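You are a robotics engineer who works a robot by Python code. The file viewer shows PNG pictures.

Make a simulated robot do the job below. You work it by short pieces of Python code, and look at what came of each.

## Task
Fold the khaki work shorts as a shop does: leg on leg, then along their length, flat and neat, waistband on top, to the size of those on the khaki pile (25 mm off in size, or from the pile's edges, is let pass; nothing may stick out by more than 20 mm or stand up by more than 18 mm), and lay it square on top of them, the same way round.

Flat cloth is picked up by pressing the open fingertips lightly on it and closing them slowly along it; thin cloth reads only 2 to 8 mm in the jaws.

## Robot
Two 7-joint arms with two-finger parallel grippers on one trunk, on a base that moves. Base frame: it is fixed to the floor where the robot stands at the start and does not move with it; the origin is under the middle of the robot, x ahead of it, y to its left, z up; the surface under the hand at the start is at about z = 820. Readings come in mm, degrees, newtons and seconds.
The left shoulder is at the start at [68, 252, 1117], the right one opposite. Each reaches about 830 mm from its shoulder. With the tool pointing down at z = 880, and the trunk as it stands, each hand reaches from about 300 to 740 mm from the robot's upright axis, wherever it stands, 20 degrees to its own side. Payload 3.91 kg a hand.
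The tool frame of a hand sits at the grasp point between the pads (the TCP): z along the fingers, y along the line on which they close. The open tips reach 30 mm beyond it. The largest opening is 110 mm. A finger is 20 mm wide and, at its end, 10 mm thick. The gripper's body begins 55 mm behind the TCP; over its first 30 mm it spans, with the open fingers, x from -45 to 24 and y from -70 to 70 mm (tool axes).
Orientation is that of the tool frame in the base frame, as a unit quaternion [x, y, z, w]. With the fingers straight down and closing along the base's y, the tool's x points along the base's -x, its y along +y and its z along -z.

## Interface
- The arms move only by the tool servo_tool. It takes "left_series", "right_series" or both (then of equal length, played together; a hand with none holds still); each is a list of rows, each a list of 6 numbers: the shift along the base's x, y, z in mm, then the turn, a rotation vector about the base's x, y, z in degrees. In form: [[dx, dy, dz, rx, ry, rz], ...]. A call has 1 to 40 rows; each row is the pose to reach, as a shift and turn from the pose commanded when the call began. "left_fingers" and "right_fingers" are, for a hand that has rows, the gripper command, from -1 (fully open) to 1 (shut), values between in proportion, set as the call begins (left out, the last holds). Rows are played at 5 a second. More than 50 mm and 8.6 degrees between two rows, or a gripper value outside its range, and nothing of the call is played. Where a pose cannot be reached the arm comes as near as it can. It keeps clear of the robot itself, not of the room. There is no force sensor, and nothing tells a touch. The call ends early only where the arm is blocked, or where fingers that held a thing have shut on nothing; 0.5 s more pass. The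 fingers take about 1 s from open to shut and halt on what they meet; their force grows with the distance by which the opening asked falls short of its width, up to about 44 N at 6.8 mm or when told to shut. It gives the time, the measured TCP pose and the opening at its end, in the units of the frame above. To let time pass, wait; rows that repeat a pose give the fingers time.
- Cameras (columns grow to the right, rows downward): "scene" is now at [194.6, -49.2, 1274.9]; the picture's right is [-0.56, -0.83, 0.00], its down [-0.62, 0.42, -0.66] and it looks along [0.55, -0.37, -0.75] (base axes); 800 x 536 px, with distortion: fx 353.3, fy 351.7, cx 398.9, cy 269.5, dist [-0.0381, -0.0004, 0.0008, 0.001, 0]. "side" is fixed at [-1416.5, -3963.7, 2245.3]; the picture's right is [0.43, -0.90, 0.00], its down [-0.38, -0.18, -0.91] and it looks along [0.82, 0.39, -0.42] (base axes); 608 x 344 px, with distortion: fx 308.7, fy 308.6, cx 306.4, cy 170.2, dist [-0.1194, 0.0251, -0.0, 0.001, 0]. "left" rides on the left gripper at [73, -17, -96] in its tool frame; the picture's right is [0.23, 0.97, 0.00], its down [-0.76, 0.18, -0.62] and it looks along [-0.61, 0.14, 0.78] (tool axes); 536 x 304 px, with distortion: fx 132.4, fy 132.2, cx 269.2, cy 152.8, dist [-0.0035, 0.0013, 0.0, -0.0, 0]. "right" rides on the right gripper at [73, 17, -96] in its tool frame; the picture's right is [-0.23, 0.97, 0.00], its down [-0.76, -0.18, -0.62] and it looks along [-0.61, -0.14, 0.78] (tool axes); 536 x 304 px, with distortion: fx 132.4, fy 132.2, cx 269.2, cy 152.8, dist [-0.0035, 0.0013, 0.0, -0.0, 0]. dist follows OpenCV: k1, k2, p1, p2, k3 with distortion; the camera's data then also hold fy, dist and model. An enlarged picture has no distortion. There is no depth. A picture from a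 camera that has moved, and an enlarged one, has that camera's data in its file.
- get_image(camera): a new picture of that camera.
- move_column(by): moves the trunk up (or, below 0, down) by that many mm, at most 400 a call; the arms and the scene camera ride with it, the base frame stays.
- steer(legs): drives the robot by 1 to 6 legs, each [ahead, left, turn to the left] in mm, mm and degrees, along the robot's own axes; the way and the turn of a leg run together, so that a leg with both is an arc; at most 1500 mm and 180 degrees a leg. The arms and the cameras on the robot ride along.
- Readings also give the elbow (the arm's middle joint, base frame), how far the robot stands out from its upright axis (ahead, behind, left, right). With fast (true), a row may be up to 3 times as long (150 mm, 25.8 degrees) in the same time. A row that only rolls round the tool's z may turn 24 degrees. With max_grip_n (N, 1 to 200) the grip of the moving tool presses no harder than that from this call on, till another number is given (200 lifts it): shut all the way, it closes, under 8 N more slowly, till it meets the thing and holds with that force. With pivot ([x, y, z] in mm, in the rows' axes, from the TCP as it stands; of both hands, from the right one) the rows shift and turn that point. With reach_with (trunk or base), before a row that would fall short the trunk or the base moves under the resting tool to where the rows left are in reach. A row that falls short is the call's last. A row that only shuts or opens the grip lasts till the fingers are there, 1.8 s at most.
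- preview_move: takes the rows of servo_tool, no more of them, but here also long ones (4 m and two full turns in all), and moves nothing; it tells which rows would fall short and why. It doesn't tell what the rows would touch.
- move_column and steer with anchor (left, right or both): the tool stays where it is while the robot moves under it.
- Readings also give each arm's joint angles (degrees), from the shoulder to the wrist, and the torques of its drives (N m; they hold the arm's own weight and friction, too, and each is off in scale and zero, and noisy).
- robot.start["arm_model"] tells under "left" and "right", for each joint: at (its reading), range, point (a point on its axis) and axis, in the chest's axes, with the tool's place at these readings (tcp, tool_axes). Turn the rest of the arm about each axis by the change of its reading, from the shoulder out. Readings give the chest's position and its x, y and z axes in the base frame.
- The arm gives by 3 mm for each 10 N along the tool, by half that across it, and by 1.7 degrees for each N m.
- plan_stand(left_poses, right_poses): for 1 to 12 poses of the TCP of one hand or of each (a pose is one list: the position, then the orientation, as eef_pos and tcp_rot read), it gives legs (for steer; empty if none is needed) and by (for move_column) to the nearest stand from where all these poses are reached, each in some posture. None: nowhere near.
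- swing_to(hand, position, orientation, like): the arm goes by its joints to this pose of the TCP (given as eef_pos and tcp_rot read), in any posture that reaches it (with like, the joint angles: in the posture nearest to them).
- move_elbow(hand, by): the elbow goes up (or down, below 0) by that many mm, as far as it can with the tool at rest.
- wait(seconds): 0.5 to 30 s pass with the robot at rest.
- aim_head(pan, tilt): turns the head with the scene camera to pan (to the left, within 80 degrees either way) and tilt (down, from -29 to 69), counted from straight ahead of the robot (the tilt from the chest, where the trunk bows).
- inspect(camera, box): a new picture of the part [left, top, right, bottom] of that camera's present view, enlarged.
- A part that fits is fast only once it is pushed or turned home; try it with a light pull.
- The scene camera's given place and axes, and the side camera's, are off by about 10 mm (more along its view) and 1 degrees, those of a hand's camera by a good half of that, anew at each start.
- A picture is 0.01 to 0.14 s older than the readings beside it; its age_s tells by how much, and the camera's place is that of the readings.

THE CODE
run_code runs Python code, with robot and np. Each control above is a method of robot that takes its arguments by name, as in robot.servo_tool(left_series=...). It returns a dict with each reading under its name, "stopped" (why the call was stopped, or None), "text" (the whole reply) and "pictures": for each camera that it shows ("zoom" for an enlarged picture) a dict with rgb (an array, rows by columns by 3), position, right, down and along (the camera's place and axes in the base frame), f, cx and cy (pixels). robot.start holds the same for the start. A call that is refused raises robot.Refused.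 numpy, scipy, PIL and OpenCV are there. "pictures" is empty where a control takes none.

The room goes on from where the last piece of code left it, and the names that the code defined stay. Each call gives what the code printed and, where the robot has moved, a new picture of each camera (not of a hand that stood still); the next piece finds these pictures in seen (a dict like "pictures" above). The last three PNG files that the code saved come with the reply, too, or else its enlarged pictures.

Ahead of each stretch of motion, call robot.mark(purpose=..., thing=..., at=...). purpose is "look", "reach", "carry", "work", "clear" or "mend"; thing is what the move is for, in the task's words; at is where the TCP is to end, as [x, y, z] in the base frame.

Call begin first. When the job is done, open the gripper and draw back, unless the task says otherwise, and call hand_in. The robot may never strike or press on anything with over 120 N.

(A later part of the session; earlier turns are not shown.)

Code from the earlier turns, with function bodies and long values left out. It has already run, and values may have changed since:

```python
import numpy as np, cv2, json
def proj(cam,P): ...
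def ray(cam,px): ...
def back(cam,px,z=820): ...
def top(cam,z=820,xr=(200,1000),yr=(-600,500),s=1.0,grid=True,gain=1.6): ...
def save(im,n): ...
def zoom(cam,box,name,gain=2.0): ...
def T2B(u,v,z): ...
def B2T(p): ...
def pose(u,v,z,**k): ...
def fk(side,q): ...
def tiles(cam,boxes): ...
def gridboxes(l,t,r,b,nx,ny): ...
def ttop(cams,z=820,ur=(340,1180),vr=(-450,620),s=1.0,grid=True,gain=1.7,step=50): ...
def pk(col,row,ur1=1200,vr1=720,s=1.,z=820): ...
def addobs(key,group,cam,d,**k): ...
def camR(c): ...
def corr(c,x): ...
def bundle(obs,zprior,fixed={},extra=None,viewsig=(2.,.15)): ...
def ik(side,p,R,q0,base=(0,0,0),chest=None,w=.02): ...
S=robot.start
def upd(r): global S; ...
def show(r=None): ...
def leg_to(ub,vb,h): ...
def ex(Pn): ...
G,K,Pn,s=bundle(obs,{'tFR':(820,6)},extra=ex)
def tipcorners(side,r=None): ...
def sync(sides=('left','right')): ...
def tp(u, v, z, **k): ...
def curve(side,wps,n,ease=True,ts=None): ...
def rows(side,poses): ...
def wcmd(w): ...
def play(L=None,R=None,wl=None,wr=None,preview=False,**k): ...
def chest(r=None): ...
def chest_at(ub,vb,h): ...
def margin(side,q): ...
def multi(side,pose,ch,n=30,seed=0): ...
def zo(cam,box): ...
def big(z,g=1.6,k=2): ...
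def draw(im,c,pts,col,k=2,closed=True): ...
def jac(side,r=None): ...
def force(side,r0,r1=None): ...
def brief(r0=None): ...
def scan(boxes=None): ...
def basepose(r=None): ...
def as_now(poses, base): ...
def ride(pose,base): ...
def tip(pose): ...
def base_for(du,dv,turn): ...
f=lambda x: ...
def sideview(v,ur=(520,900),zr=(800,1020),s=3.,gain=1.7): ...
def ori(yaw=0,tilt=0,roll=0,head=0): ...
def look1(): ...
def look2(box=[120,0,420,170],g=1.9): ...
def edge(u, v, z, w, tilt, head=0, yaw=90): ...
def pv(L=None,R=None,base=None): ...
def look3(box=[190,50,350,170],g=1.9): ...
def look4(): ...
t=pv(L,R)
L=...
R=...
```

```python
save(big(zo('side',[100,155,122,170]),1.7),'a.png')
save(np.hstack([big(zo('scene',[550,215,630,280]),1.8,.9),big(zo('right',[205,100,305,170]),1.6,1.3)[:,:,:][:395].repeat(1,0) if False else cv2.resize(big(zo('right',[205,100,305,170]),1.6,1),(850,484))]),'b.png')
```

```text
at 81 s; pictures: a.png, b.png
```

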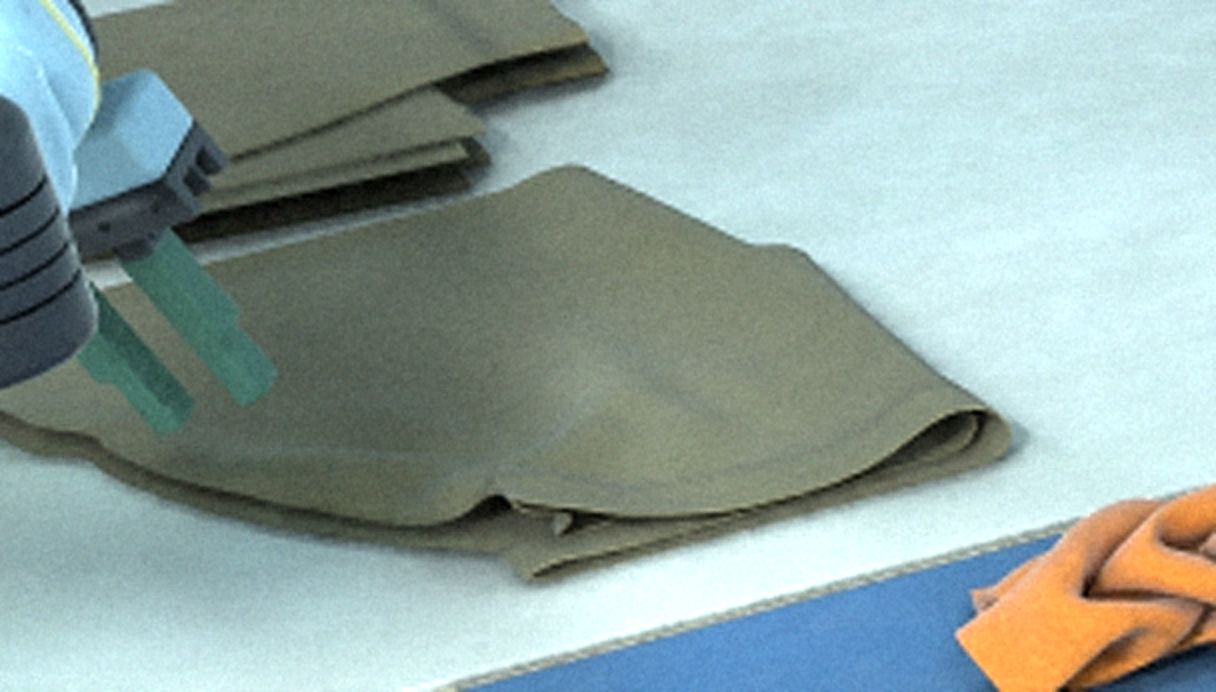

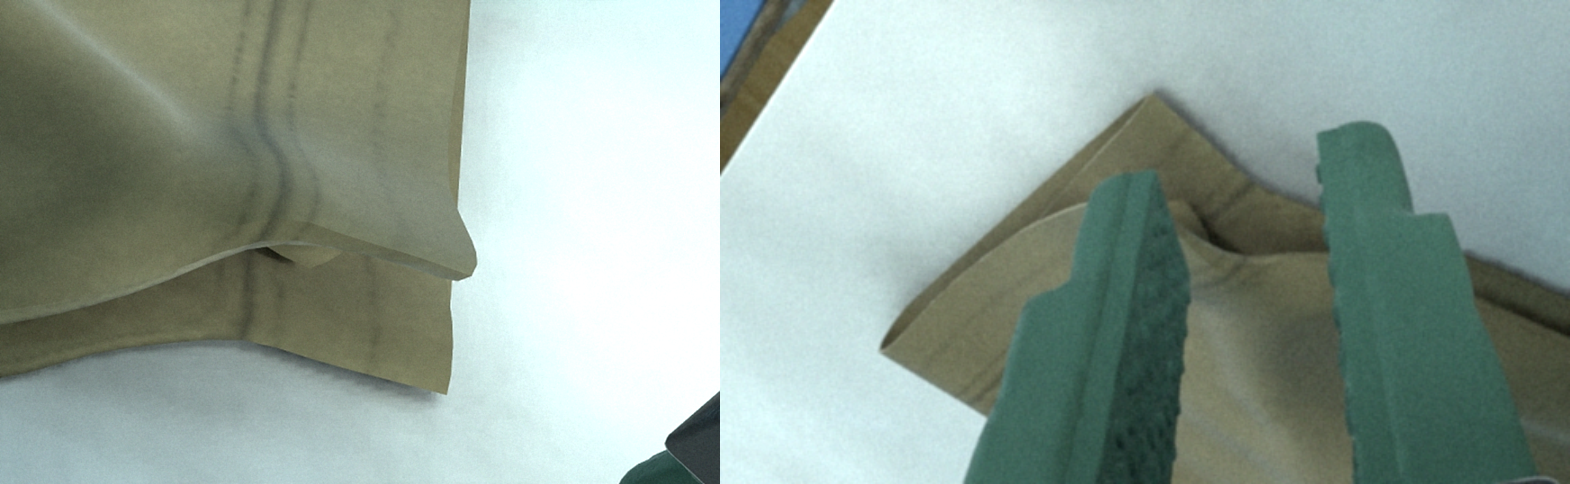

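```python
def pair(cu,cv,z,psi,tilt,d=238,dz=0):
    e=np.array([np.cos(np.radians(psi)),np.sin(np.radians(psi))])*d/2; k=dict(head=psi-90,tilt=tilt,yaw=90)
    return tp(cu+e[0],cv+e[1],z+dz/2,**k),tp(cu-e[0],cv-e[1],z-dz/2,**k)
def wrist(p): return B2T(p[0]-190*p[1].as_matrix()[:,2])
def shoulder(b,sg):
    h=np.radians(b[2]); return np.array([b[0]+68*np.cos(h)-sg*252*np.sin(h),b[1]+68*np.sin(h)+sg*252*np.cos(h),1117])
def elbow_maxv(sh,w):
    D=np.linalg.norm(w-sh); a=(334**2-309**2+D*D)/(2*D); n=(w-sh)/D; r=np.sqrt(max(334**2-a*a,0)); return sh[1]+a*n[1]+r*np.sqrt(1-n[1]**2)
path=[pair(770,364,1112,90,45),pair(640,364,985,90,50),pair(500,364,862,90,55),pair(455,364,870,90,50)]
out=[]
for ub in range(-20,161,20):
  for vb in range(-60,221,20):
    for h in range(0,46,5):
        b=(ub,vb,h); dl=[np.linalg.norm(wrist(p[0])-shoulder(b,1)) for p in path]; dr=[np.linalg.norm(wrist(p[1])-shoulder(b,-1)) for p in path]
        ev=max(elbow_maxv(shoulder(b,1),wrist(p[0])) for p in path)
        m=min(min(dl+dr)-265,625-max(dl+dr),650-ev); out.append((round(m),b,np.round(dl),np.round(dr),round(ev)))
out.sort(key=lambda a:-a[0])
for o in out[:8]: print(o)
for b in ((80,40,25),(100,0,30),(80,60,15),(100,20,20),(60,60,20),(100,-20,35)):
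    seq=[pair(600,-50,900,0,0),pair(600,-50,1110,0,0)]
    L=as_now([p[0] for p in seq],(135,-70,0))+as_now([p[0] for p in path],b); R=as_now([p[1] for p in seq],(135,-70,0))+as_now([p[1] for p in path],b)
    print(b,pv(L,R)[:420])
```

```text
(48, (160, -20, 25), array([577., 433., 345., 318.]), array([566., 486., 482., 478.]), 566)
(40, (160, -40, 25), array([585., 445., 359., 333.]), array([583., 505., 502., 498.]), 547)
(40, (160, 20, 30), array([582., 433., 335., 305.]), array([513., 428., 430., 427.]), 605)
(39, (140, 0, 25), array([586., 439., 344., 314.]), array([561., 474., 463., 458.]), 590)
(38, (160, -20, 20), array([556., 413., 330., 304.]), array([587., 505., 496., 491.]), 572)
(38, (160, 0, 25), array([568., 422., 331., 303.]), array([550., 467., 463., 459.]), 588)
(35, (140, 20, 25), array([579., 429., 331., 300.]), array([545., 455., 444., 438.]), 610)
(35, (160, 0, 30), array([590., 443., 348., 319.]), array([529., 448., 449., 446.]), 585)
(80, 40, 25) every row is in reach
(100, 0, 30) left hand would fall short: row 3 (row 3: the arm is stretched; short by 10.0 mm and 3.0 degrees; another posture of the arm reaches the last pose; with reach_with the robot looks for a place from which the rows are in reach)
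(80, 60, 15) every row is in reach
(100, 20, 20) right hand would fall short: row 6 (row 6: the arm would meet the robot's body; short by 4.0 mm and 0.0 degrees; the last pose is in reach with the trunk moved by 100.0 mm; with reach_with the robot looks for a place from which the rows are in reach)
(60, 60, 20) every row is in reach
(100, -20, 35) left hand would fall short: row 3 (row 3: the arm is stretched; short by 114.0 mm and 33.0 degrees; another posture of the arm reaches the last pose; with reach_with the robot looks for a place from which the rows are in reach)
at 81 s; pictures: scene, side
```

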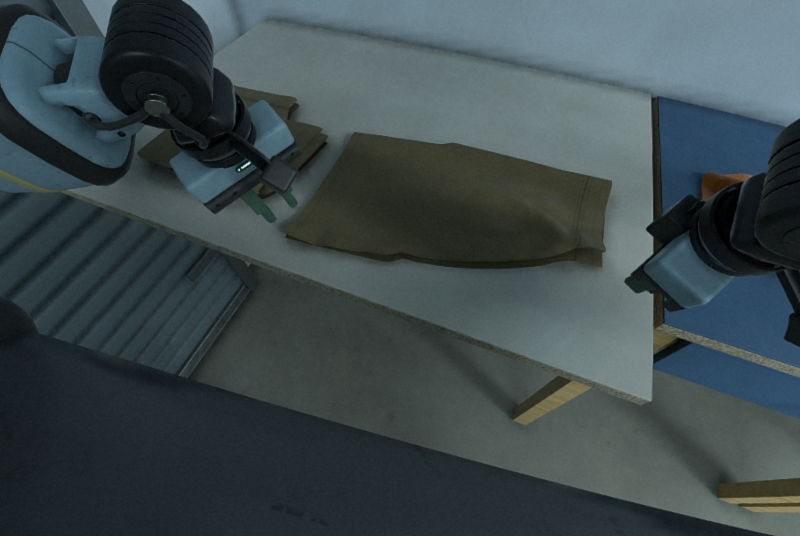

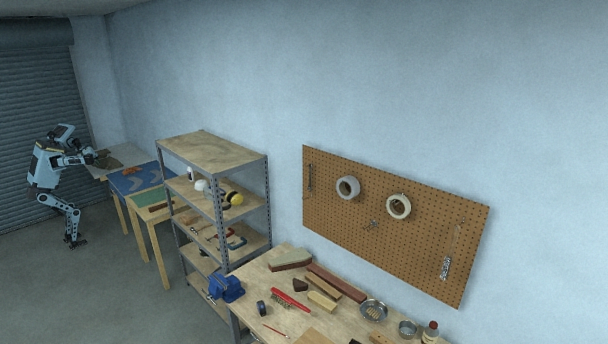

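```python
sync()
robot.mark(purpose='reach',thing='khaki work shorts, both ends of the cross fold line',at=list(map(float,tp(718,-50,828)[0])))
upd(robot.steer(legs=[leg_to(135,-70,0)])); show(); sync()
H=scan(gridboxes(120,100,760,440,4,2)); save(ttop(H,z=833,ur=(380,800),vr=(-380,220),s=2,gain=2.0),'b.png')
```

```text
t 83.4 stopped None base [132.8 -64.7] 0.2 chest [ 183.4  -66.5 1127.3] bow 28.4
left tcp [587.9 183.1 958.7] tip [595.5 182.  929.7] zax [ 0.25 -0.04 -0.97] yax [-0.76  0.61 -0.22] w 22.1 q [ 102.   58.  -66.  127. -104.   95.  -63.] tau [13.27, 3.71, 7.17, 0.79, 0.02, -0.09, 0.02]
right tcp [ 593.7 -262.9  958.3] tip [ 603.8 -264.4  930.1] zax [ 0.34 -0.05 -0.94] yax [-0.74  0.61 -0.3 ] w 22.4 q [118.  49. -85. 128.  72. -93.  26.] tau [19.42, -0.03, 11.33, -0.43, -0.27, 0.0, -0.03]
at 83 s; pictures: scene, right, left, side, b.png
```

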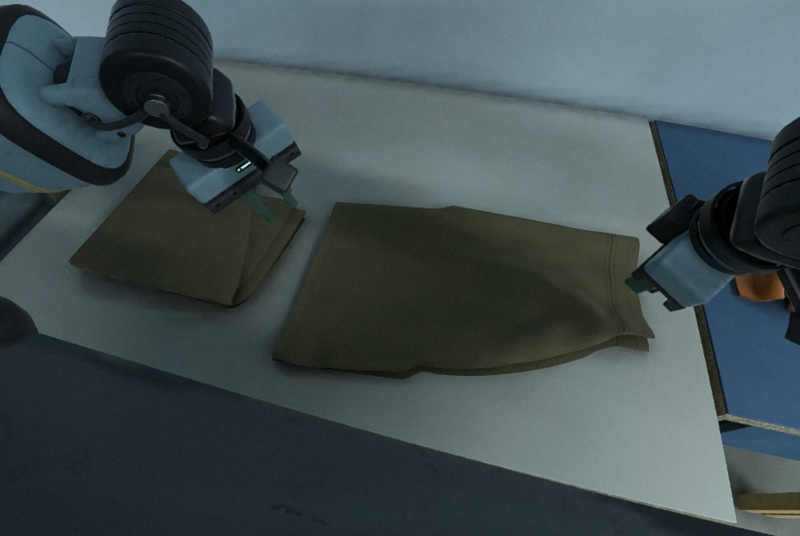

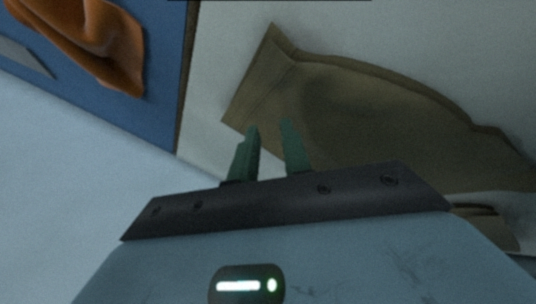

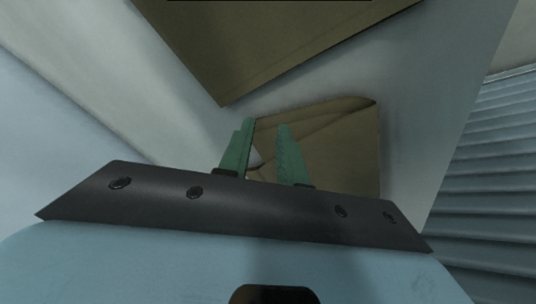

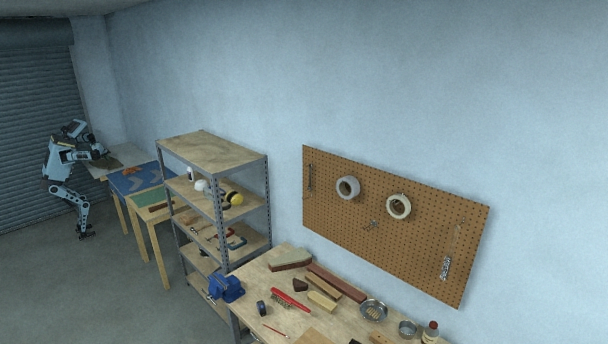

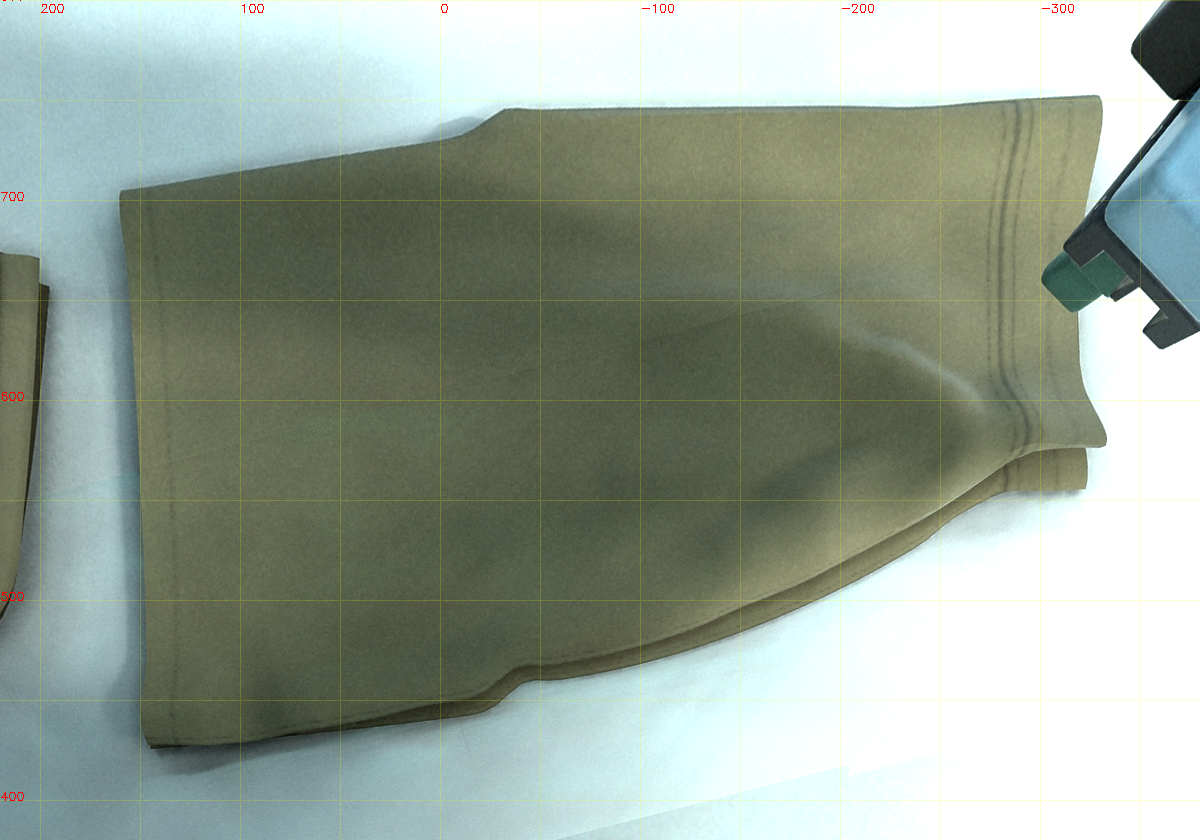

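```python
vf=-49; gL=(716,vf); gR=(486,vf)
L=curve('left',[tp(690,20,915,yaw=20,tilt=4),tp(*gL,880),tp(*gL,858)],12)
R=curve('right',[tp(500,-140,915,yaw=20,tilt=5),tp(*gR,880),tp(*gR,852)],12)
print(min(np.linalg.norm(tip(a)-tip(b)) for a,b in zip(L,R)))
t=pv(L+[tp(*gL,825)],R+[tp(*gR,825)]); print(t)
if t.startswith('every'):
    play(L,R,wl=70,wr=70); show()
    ims=[]
    for s in ('left','right'):
        z=zo(s,[180,50,360,170]); im=big(z,1.9,1.5); tc=tipcorners(s); c=corr(z,G[s]); d=np.array([0,0,tc[:,2].min()-833])
        for q in (tc[:4],tc[4:]): draw(im,c,q,(255,0,0),1.5); draw(im,c,q-d,(0,255,255),1.5)
        ims.append(im)
    save(np.vstack(ims),'c.png')
```

```text
224.11350414030494
every row is in reach
t 86.9 stopped None base [133.1 -64.5] 0.2 chest [ 183.5  -66.6 1126.7] bow 28.5
left tcp [715.  -49.8 887.9] tip [714.9 -50.  857.9] zax [-0. -0. -1.] yax [-0.  1. -0.] w 69.9 q [ 108.    7.  -79.   67. -104.   94. -121.] tau [21.16, 0.72, 6.69, 2.1, 0.13, 0.28, 0.1]
right tcp [485.3 -49.2 882. ] tip [485.5 -49.3 852. ] zax [ 0.01 -0.   -1.  ] yax [ 0.  1. -0.] w 69.9 q [108.  11. -88. 115.  80. -94. 104.] tau [21.71, 0.02, 11.77, 1.35, 0.0, 0.05, 0.0]
at 87 s; pictures: scene, right, left, side, c.png
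```

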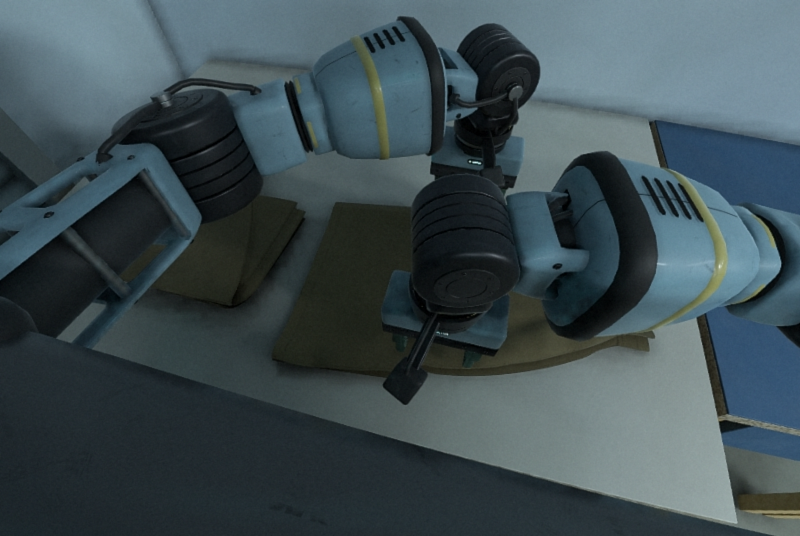

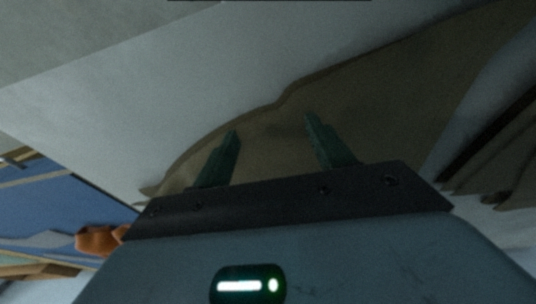

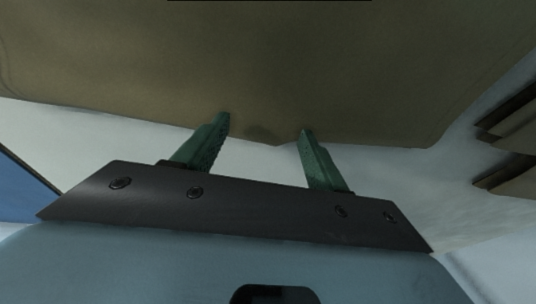

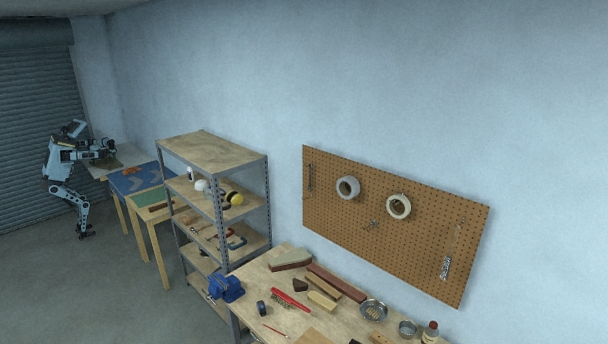

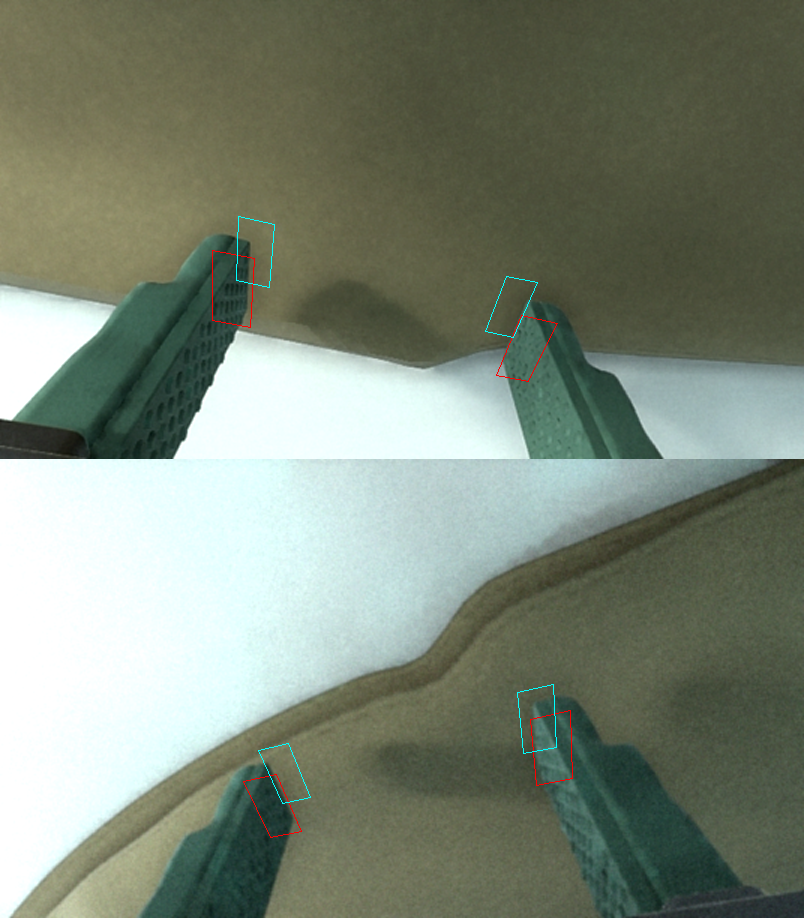

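```python
gL=(719,vf); gR=(492,vf)
play(curve('left',[tp(*gL,836)],3),curve('right',[tp(*gR,833)],3)); brief(); ref=S
play([tp(*gL,828)],[tp(*gR,825)]); brief(ref)
save(np.vstack([big(zo(s,[180,50,360,170]),1.9,k=1.5) for s in ('left','right')]),'c.png')
```

```text
l tipz 836.0 err [-0.7 -0.8  0.3] w 69.9 tau [21.05, 0.12, 6.22, 2.53] | r tipz 833.0 err [-0.4  0.4 -0.1] w 69.9 tau [21.89, -0.22, 12.0, 1.86] chest z 1126.7
l tipz 828.0 err [-0.8 -0.8  2.9] w 69.7 tau [18.57, 0.33, 5.23, 2.17] F [-0.3  0.3  4.7] | r tipz 825.0 err [-0.8  0.   0.9] w 69.9 tau [20.26, -0.36, 10.82, 1.55] F [ 0.2 -1.1  4.9] chest z 1126.8
at 89 s; pictures: scene, right, left, side, c.png
```

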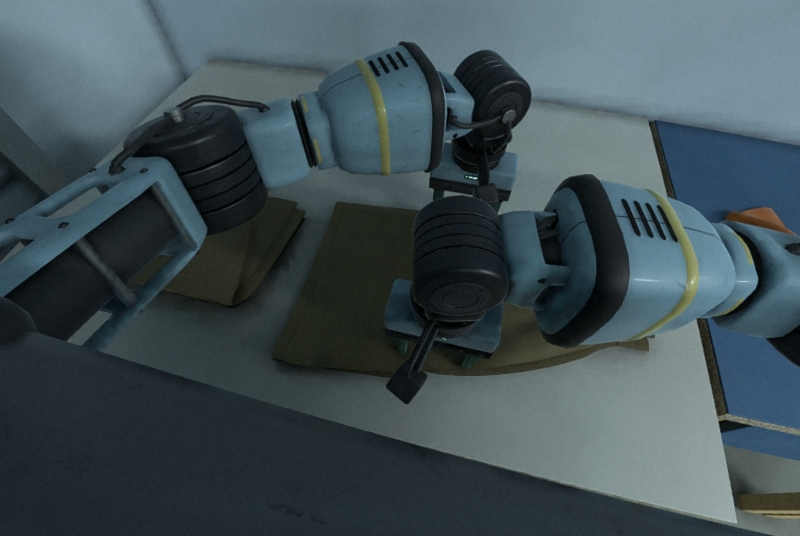

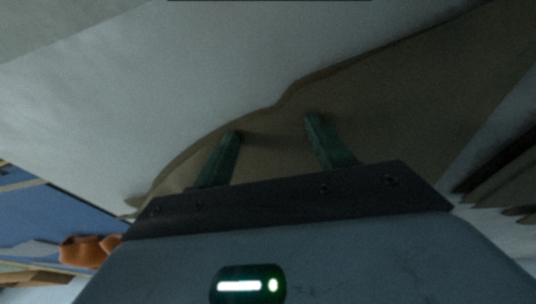

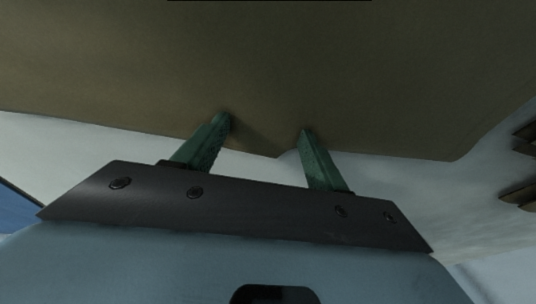

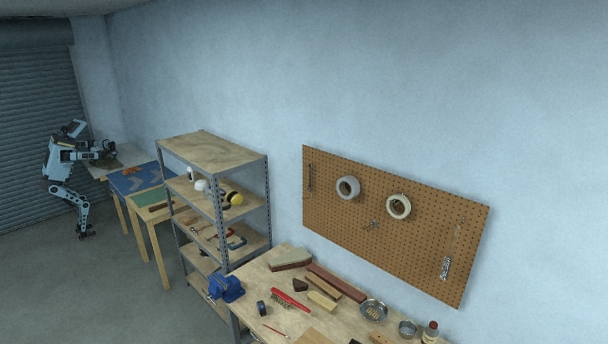

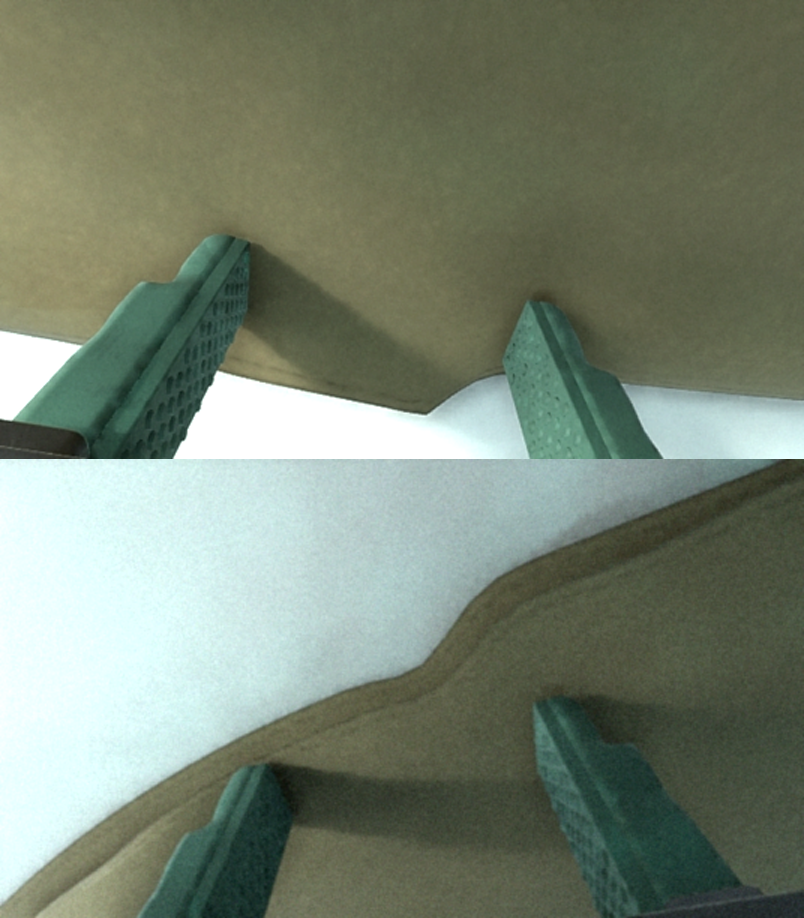

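```python
zl,zr=827,824.2
for w in (56,42):
    play([tp(*gL,zl)],[tp(*gR,zr)],wl=w,wr=w); brief(ref)
save(np.vstack([big(zo(s,[180,50,360,170]),1.9,k=1.5) for s in ('left','right')]),'c.png')
save(big(zo('scene',[350,320,520,410]),2.2,1.3),'b.png')
save(sideview(-322,ur=(500,790),zr=(810,910),s=4),'a.png')
```

```text
l tipz 827.0 err [-1.4 -1.2  2.9] w 54.5 tau [19.22, 0.07, 5.34, 1.71] F [-0.4  0.1  3.7] | r tipz 824.2 err [-0.5  0.1  1.6] w 54.5 tau [20.01, -0.09, 10.31, 1.39] F [-0.1 -0.8  6.1] chest z 1126.7
l tipz 827.0 err [-1.4 -1.1  2.8] w 40.8 tau [18.98, 0.63, 5.27, 1.22] F [-2.6  0.3  5.1] | r tipz 824.2 err [-0.9  0.3  1.7] w 41.3 tau [19.6, -0.37, 10.67, 1.3] F [ 0.1 -1.6  6.4] chest z 1126.7
at 91 s; pictures: scene, right, left, side, c.png, b.png, a.png
```

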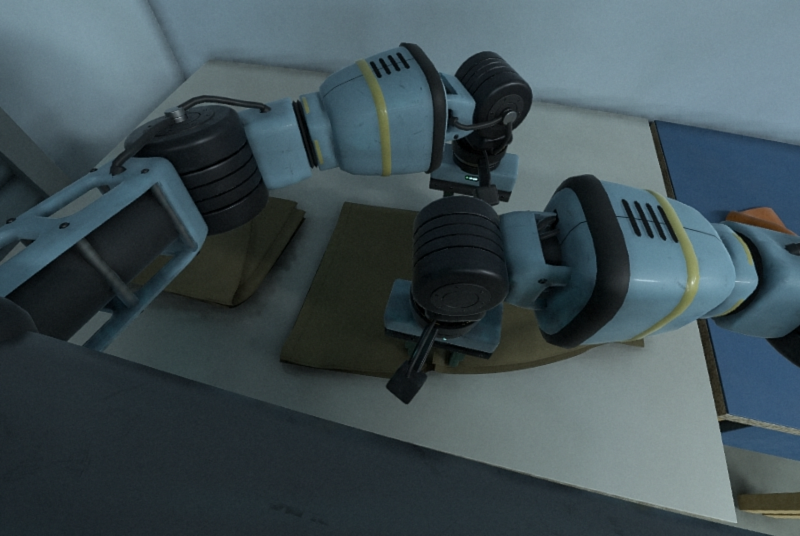

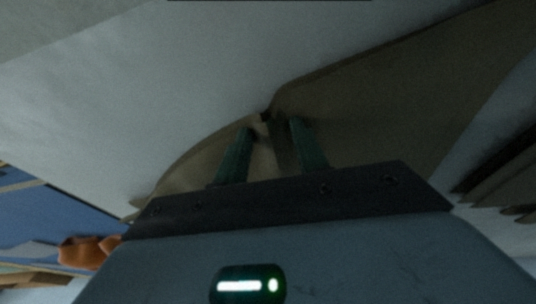

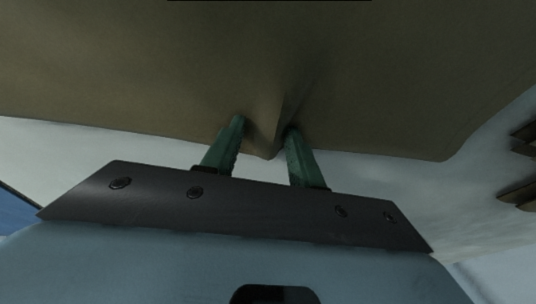

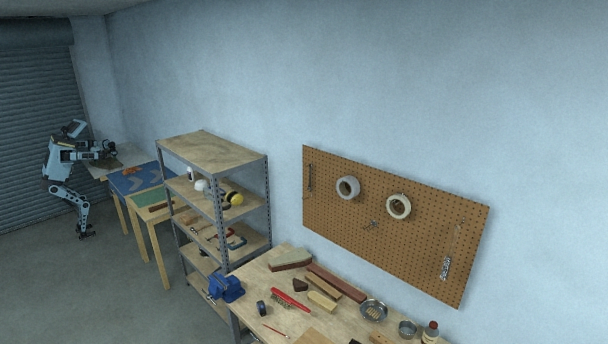

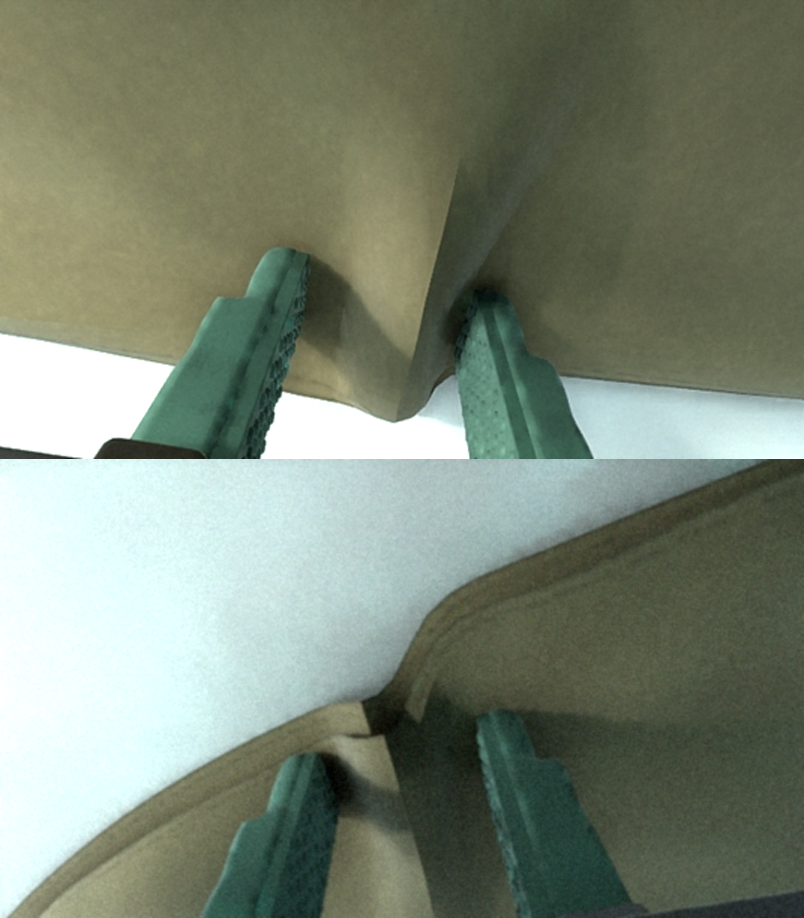

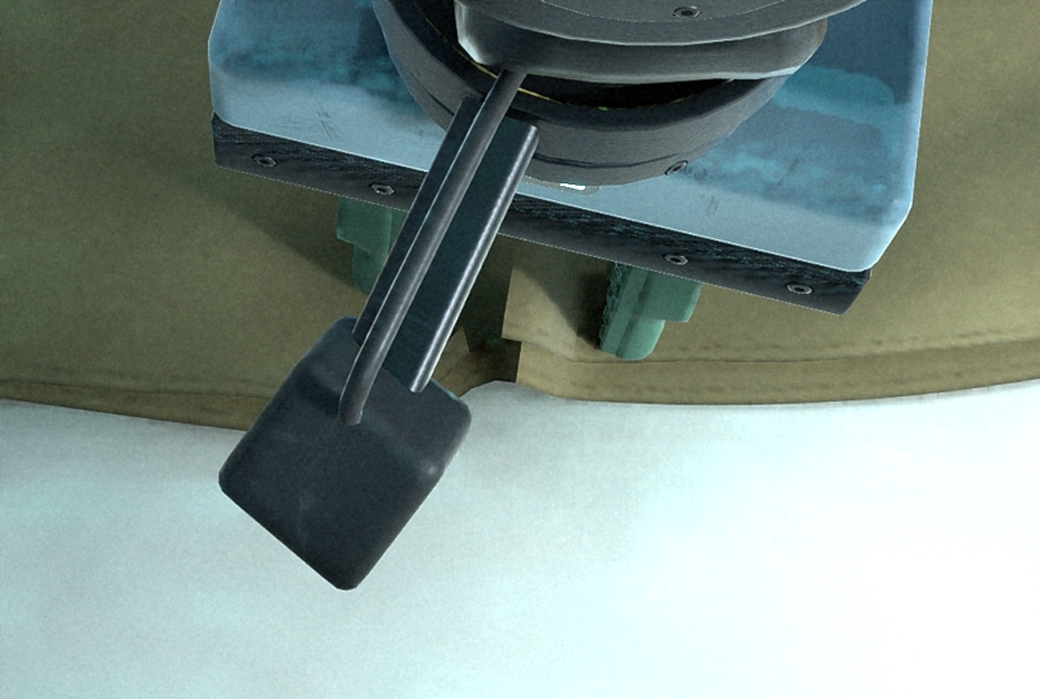

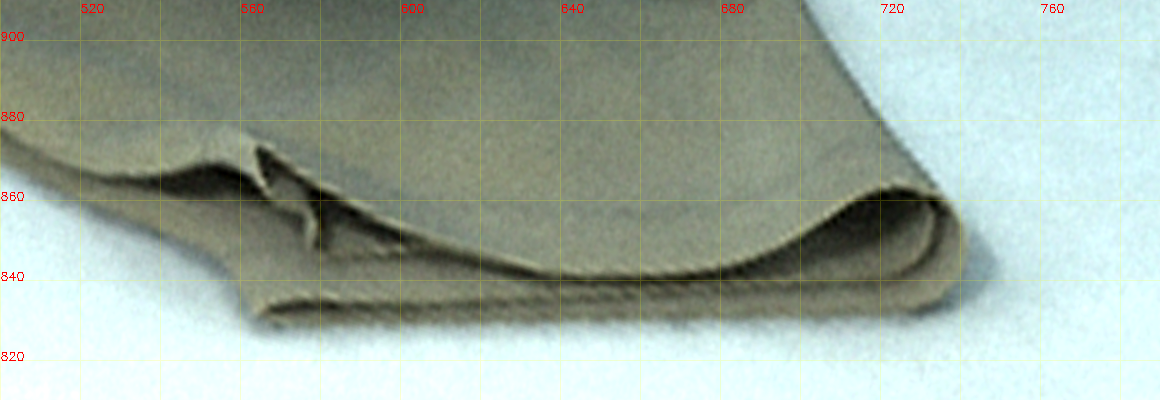

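```python
for w in (29,17):
    play([tp(*gL,zl)],[tp(*gR,zr)],wl=w,wr=w); brief(ref)
play([tp(*gL,zl+1)]*2,[tp(*gR,zr+.5)]*2,wl=0,wr=0); brief(ref)
save(np.vstack([big(zo(s,[180,50,360,170]),1.9,k=1.5) for s in ('left','right')]),'c.png')
save(big(zo('scene',[350,320,520,410]),2.2,1.3),'b.png')
save(sideview(-300,ur=(500,790),zr=(810,910),s=4),'a.png')
```

```text
l tipz 827.0 err [-1.2 -1.3  2.8] w 28.4 tau [18.49, 0.31, 5.13, 1.41] F [-2.1  0.8  5.8] | r tipz 824.2 err [-0.8 -0.3  1.8] w 28.6 tau [19.42, -0.36, 10.79, 1.26] F [ 0.  -1.9  6.7] chest z 1126.7
l tipz 827.0 err [-1.4 -0.6  3.1] w 16.5 tau [18.31, -0.85, 5.16, 1.71] F [-1.9  2.6  6.1] | r tipz 824.2 err [-0.2 -0.2  1.7] w 16.7 tau [19.66, -0.71, 10.36, 1.14] F [-0.2 -2.7  7.3] chest z 1126.7
l tipz 828.0 err [-1.5 -1.2  3.4] w 7.6 tau [18.34, -0.05, 5.15, 1.48] F [-2.1  1.4  6. ] | r tipz 824.7 err [ 0.3 -0.2  1.5] w 7.0 tau [19.34, -0.44, 10.26, 2.02] F [ 1.8 -0.9  6.3] chest z 1126.7
at 93 s; pictures: scene, right, left, side, c.png, b.png, a.png
```

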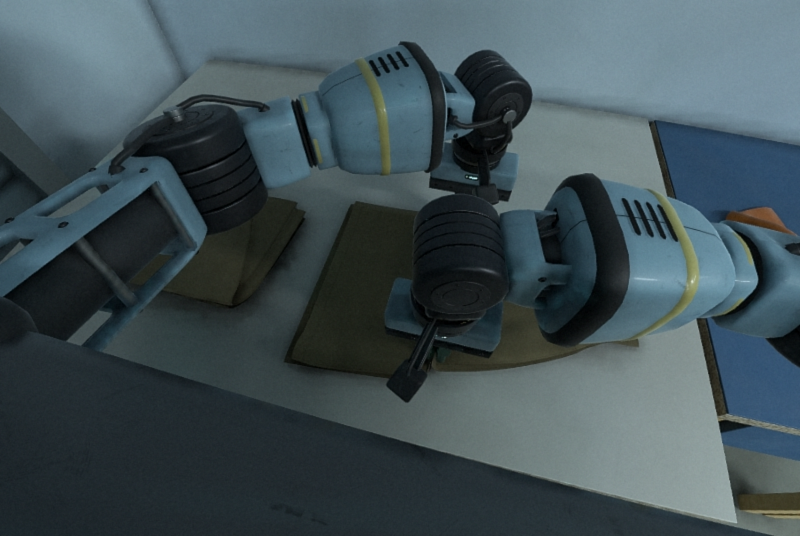

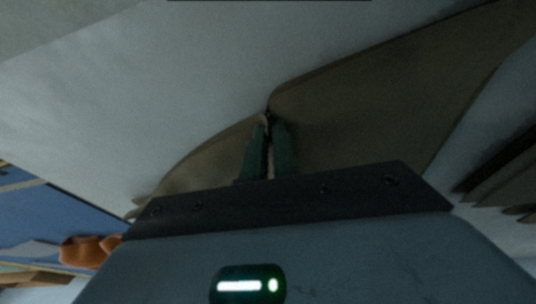

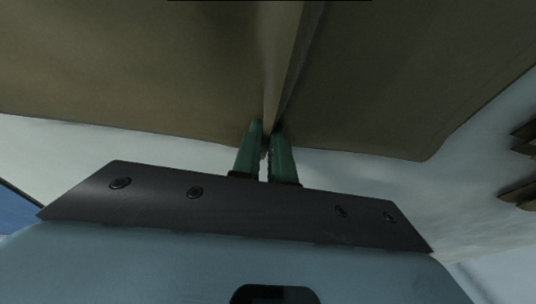

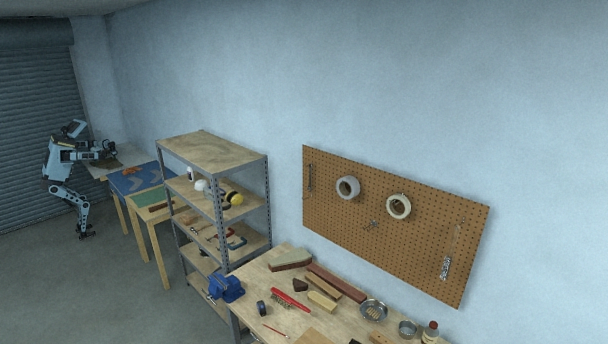

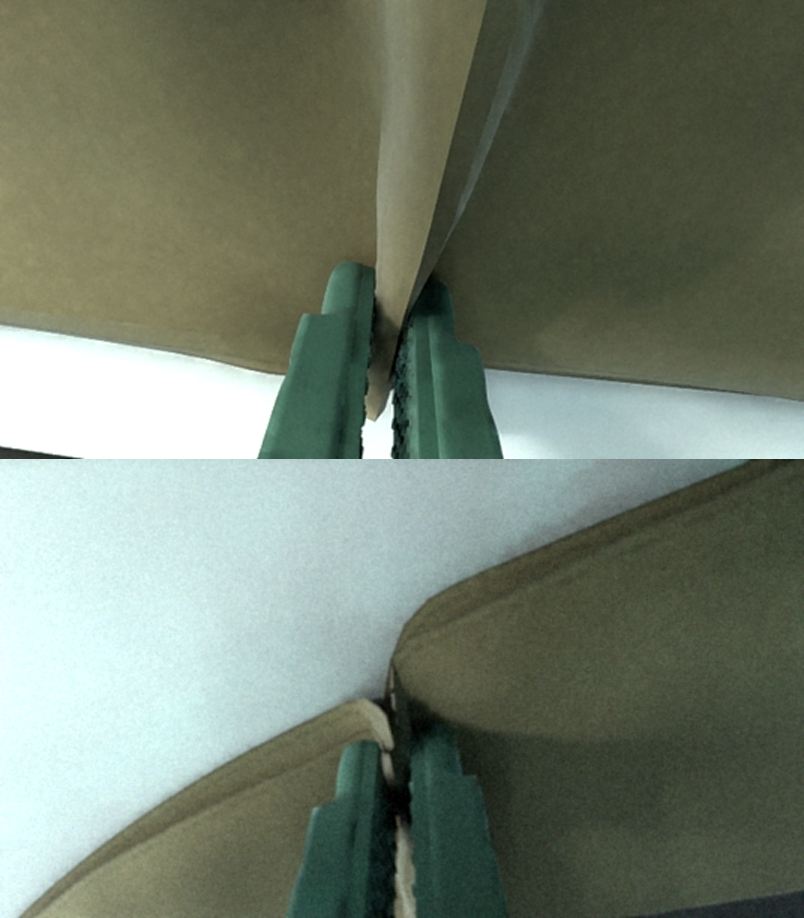

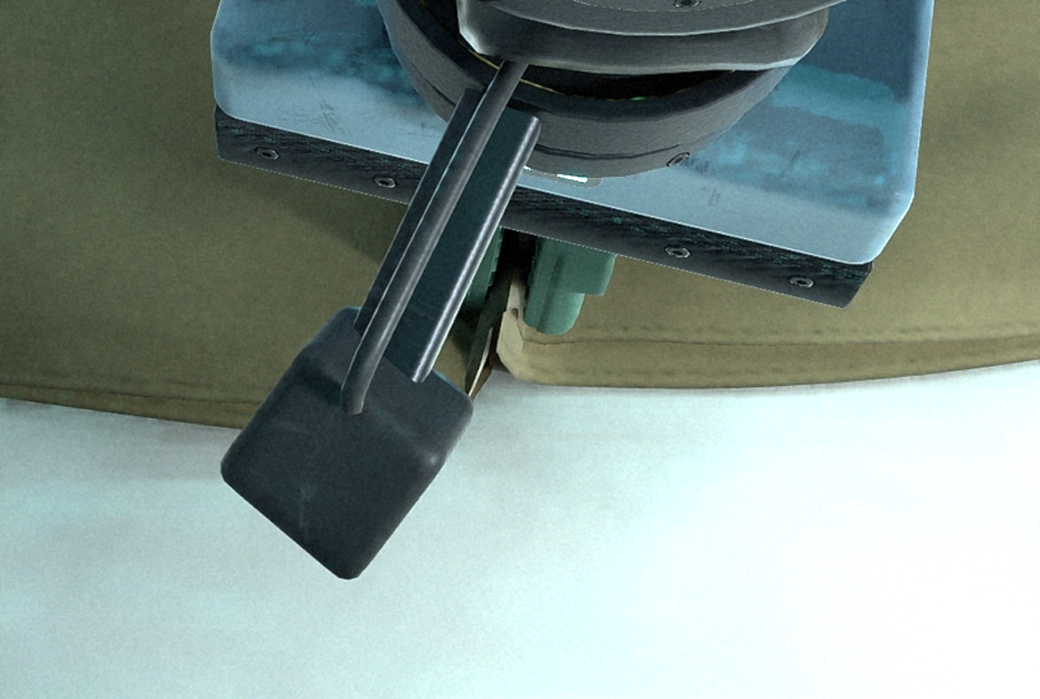

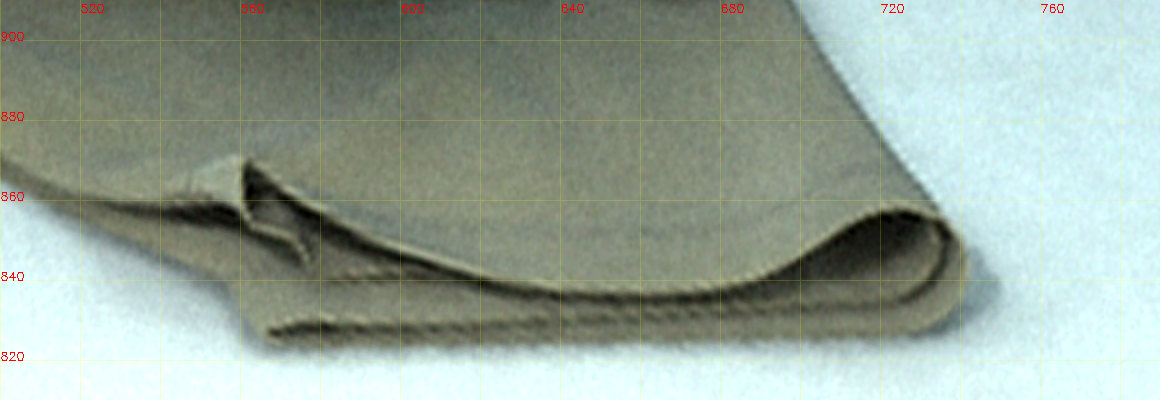

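```python
robot.mark(purpose='work',thing='khaki work shorts: fold along their length by lifting the fold line',at=list(map(float,tp(719,vf,1110)[0])))
D=227; cu=605.5
a,b=pair(cu,vf,965,0,0,D)
L=curve('left',[a],8); R=curve('right',[b],8)
play(L,R); show()
save(big(zo('side',[84,135,134,178]),1.6),'a.png')
save(np.vstack([big(zo(s,[130,0,410,170]),1.9,k=1.5) for s in ('left','right')]),'c.png')
```

```text
t 95.5 stopped None base [133.1 -64.5] 0.2 chest [ 183.2  -66.7 1127.9] bow 28.4
left tcp [717.6 -49.7 995.4] tip [717.6 -49.8 965.4] zax [-0. -0. -1.] yax [ 0.  1. -0.] w 7.3 q [ 117.    6.  -75.   65.  -97.  103. -122.] tau [22.57, 0.74, 6.55, 1.35, 0.0, 0.11, 0.06]
right tcp [491.9 -49.3 995.7] tip [491.9 -49.2 965.7] zax [ 0.  0. -1.] yax [0. 1. 0.] w 7.0 q [120.  11. -80. 114.  96. -99. 103.] tau [21.95, 0.16, 12.35, -0.6, 0.12, 0.03, 0.06]
at 96 s; pictures: scene, right, left, side, a.png, c.png
```

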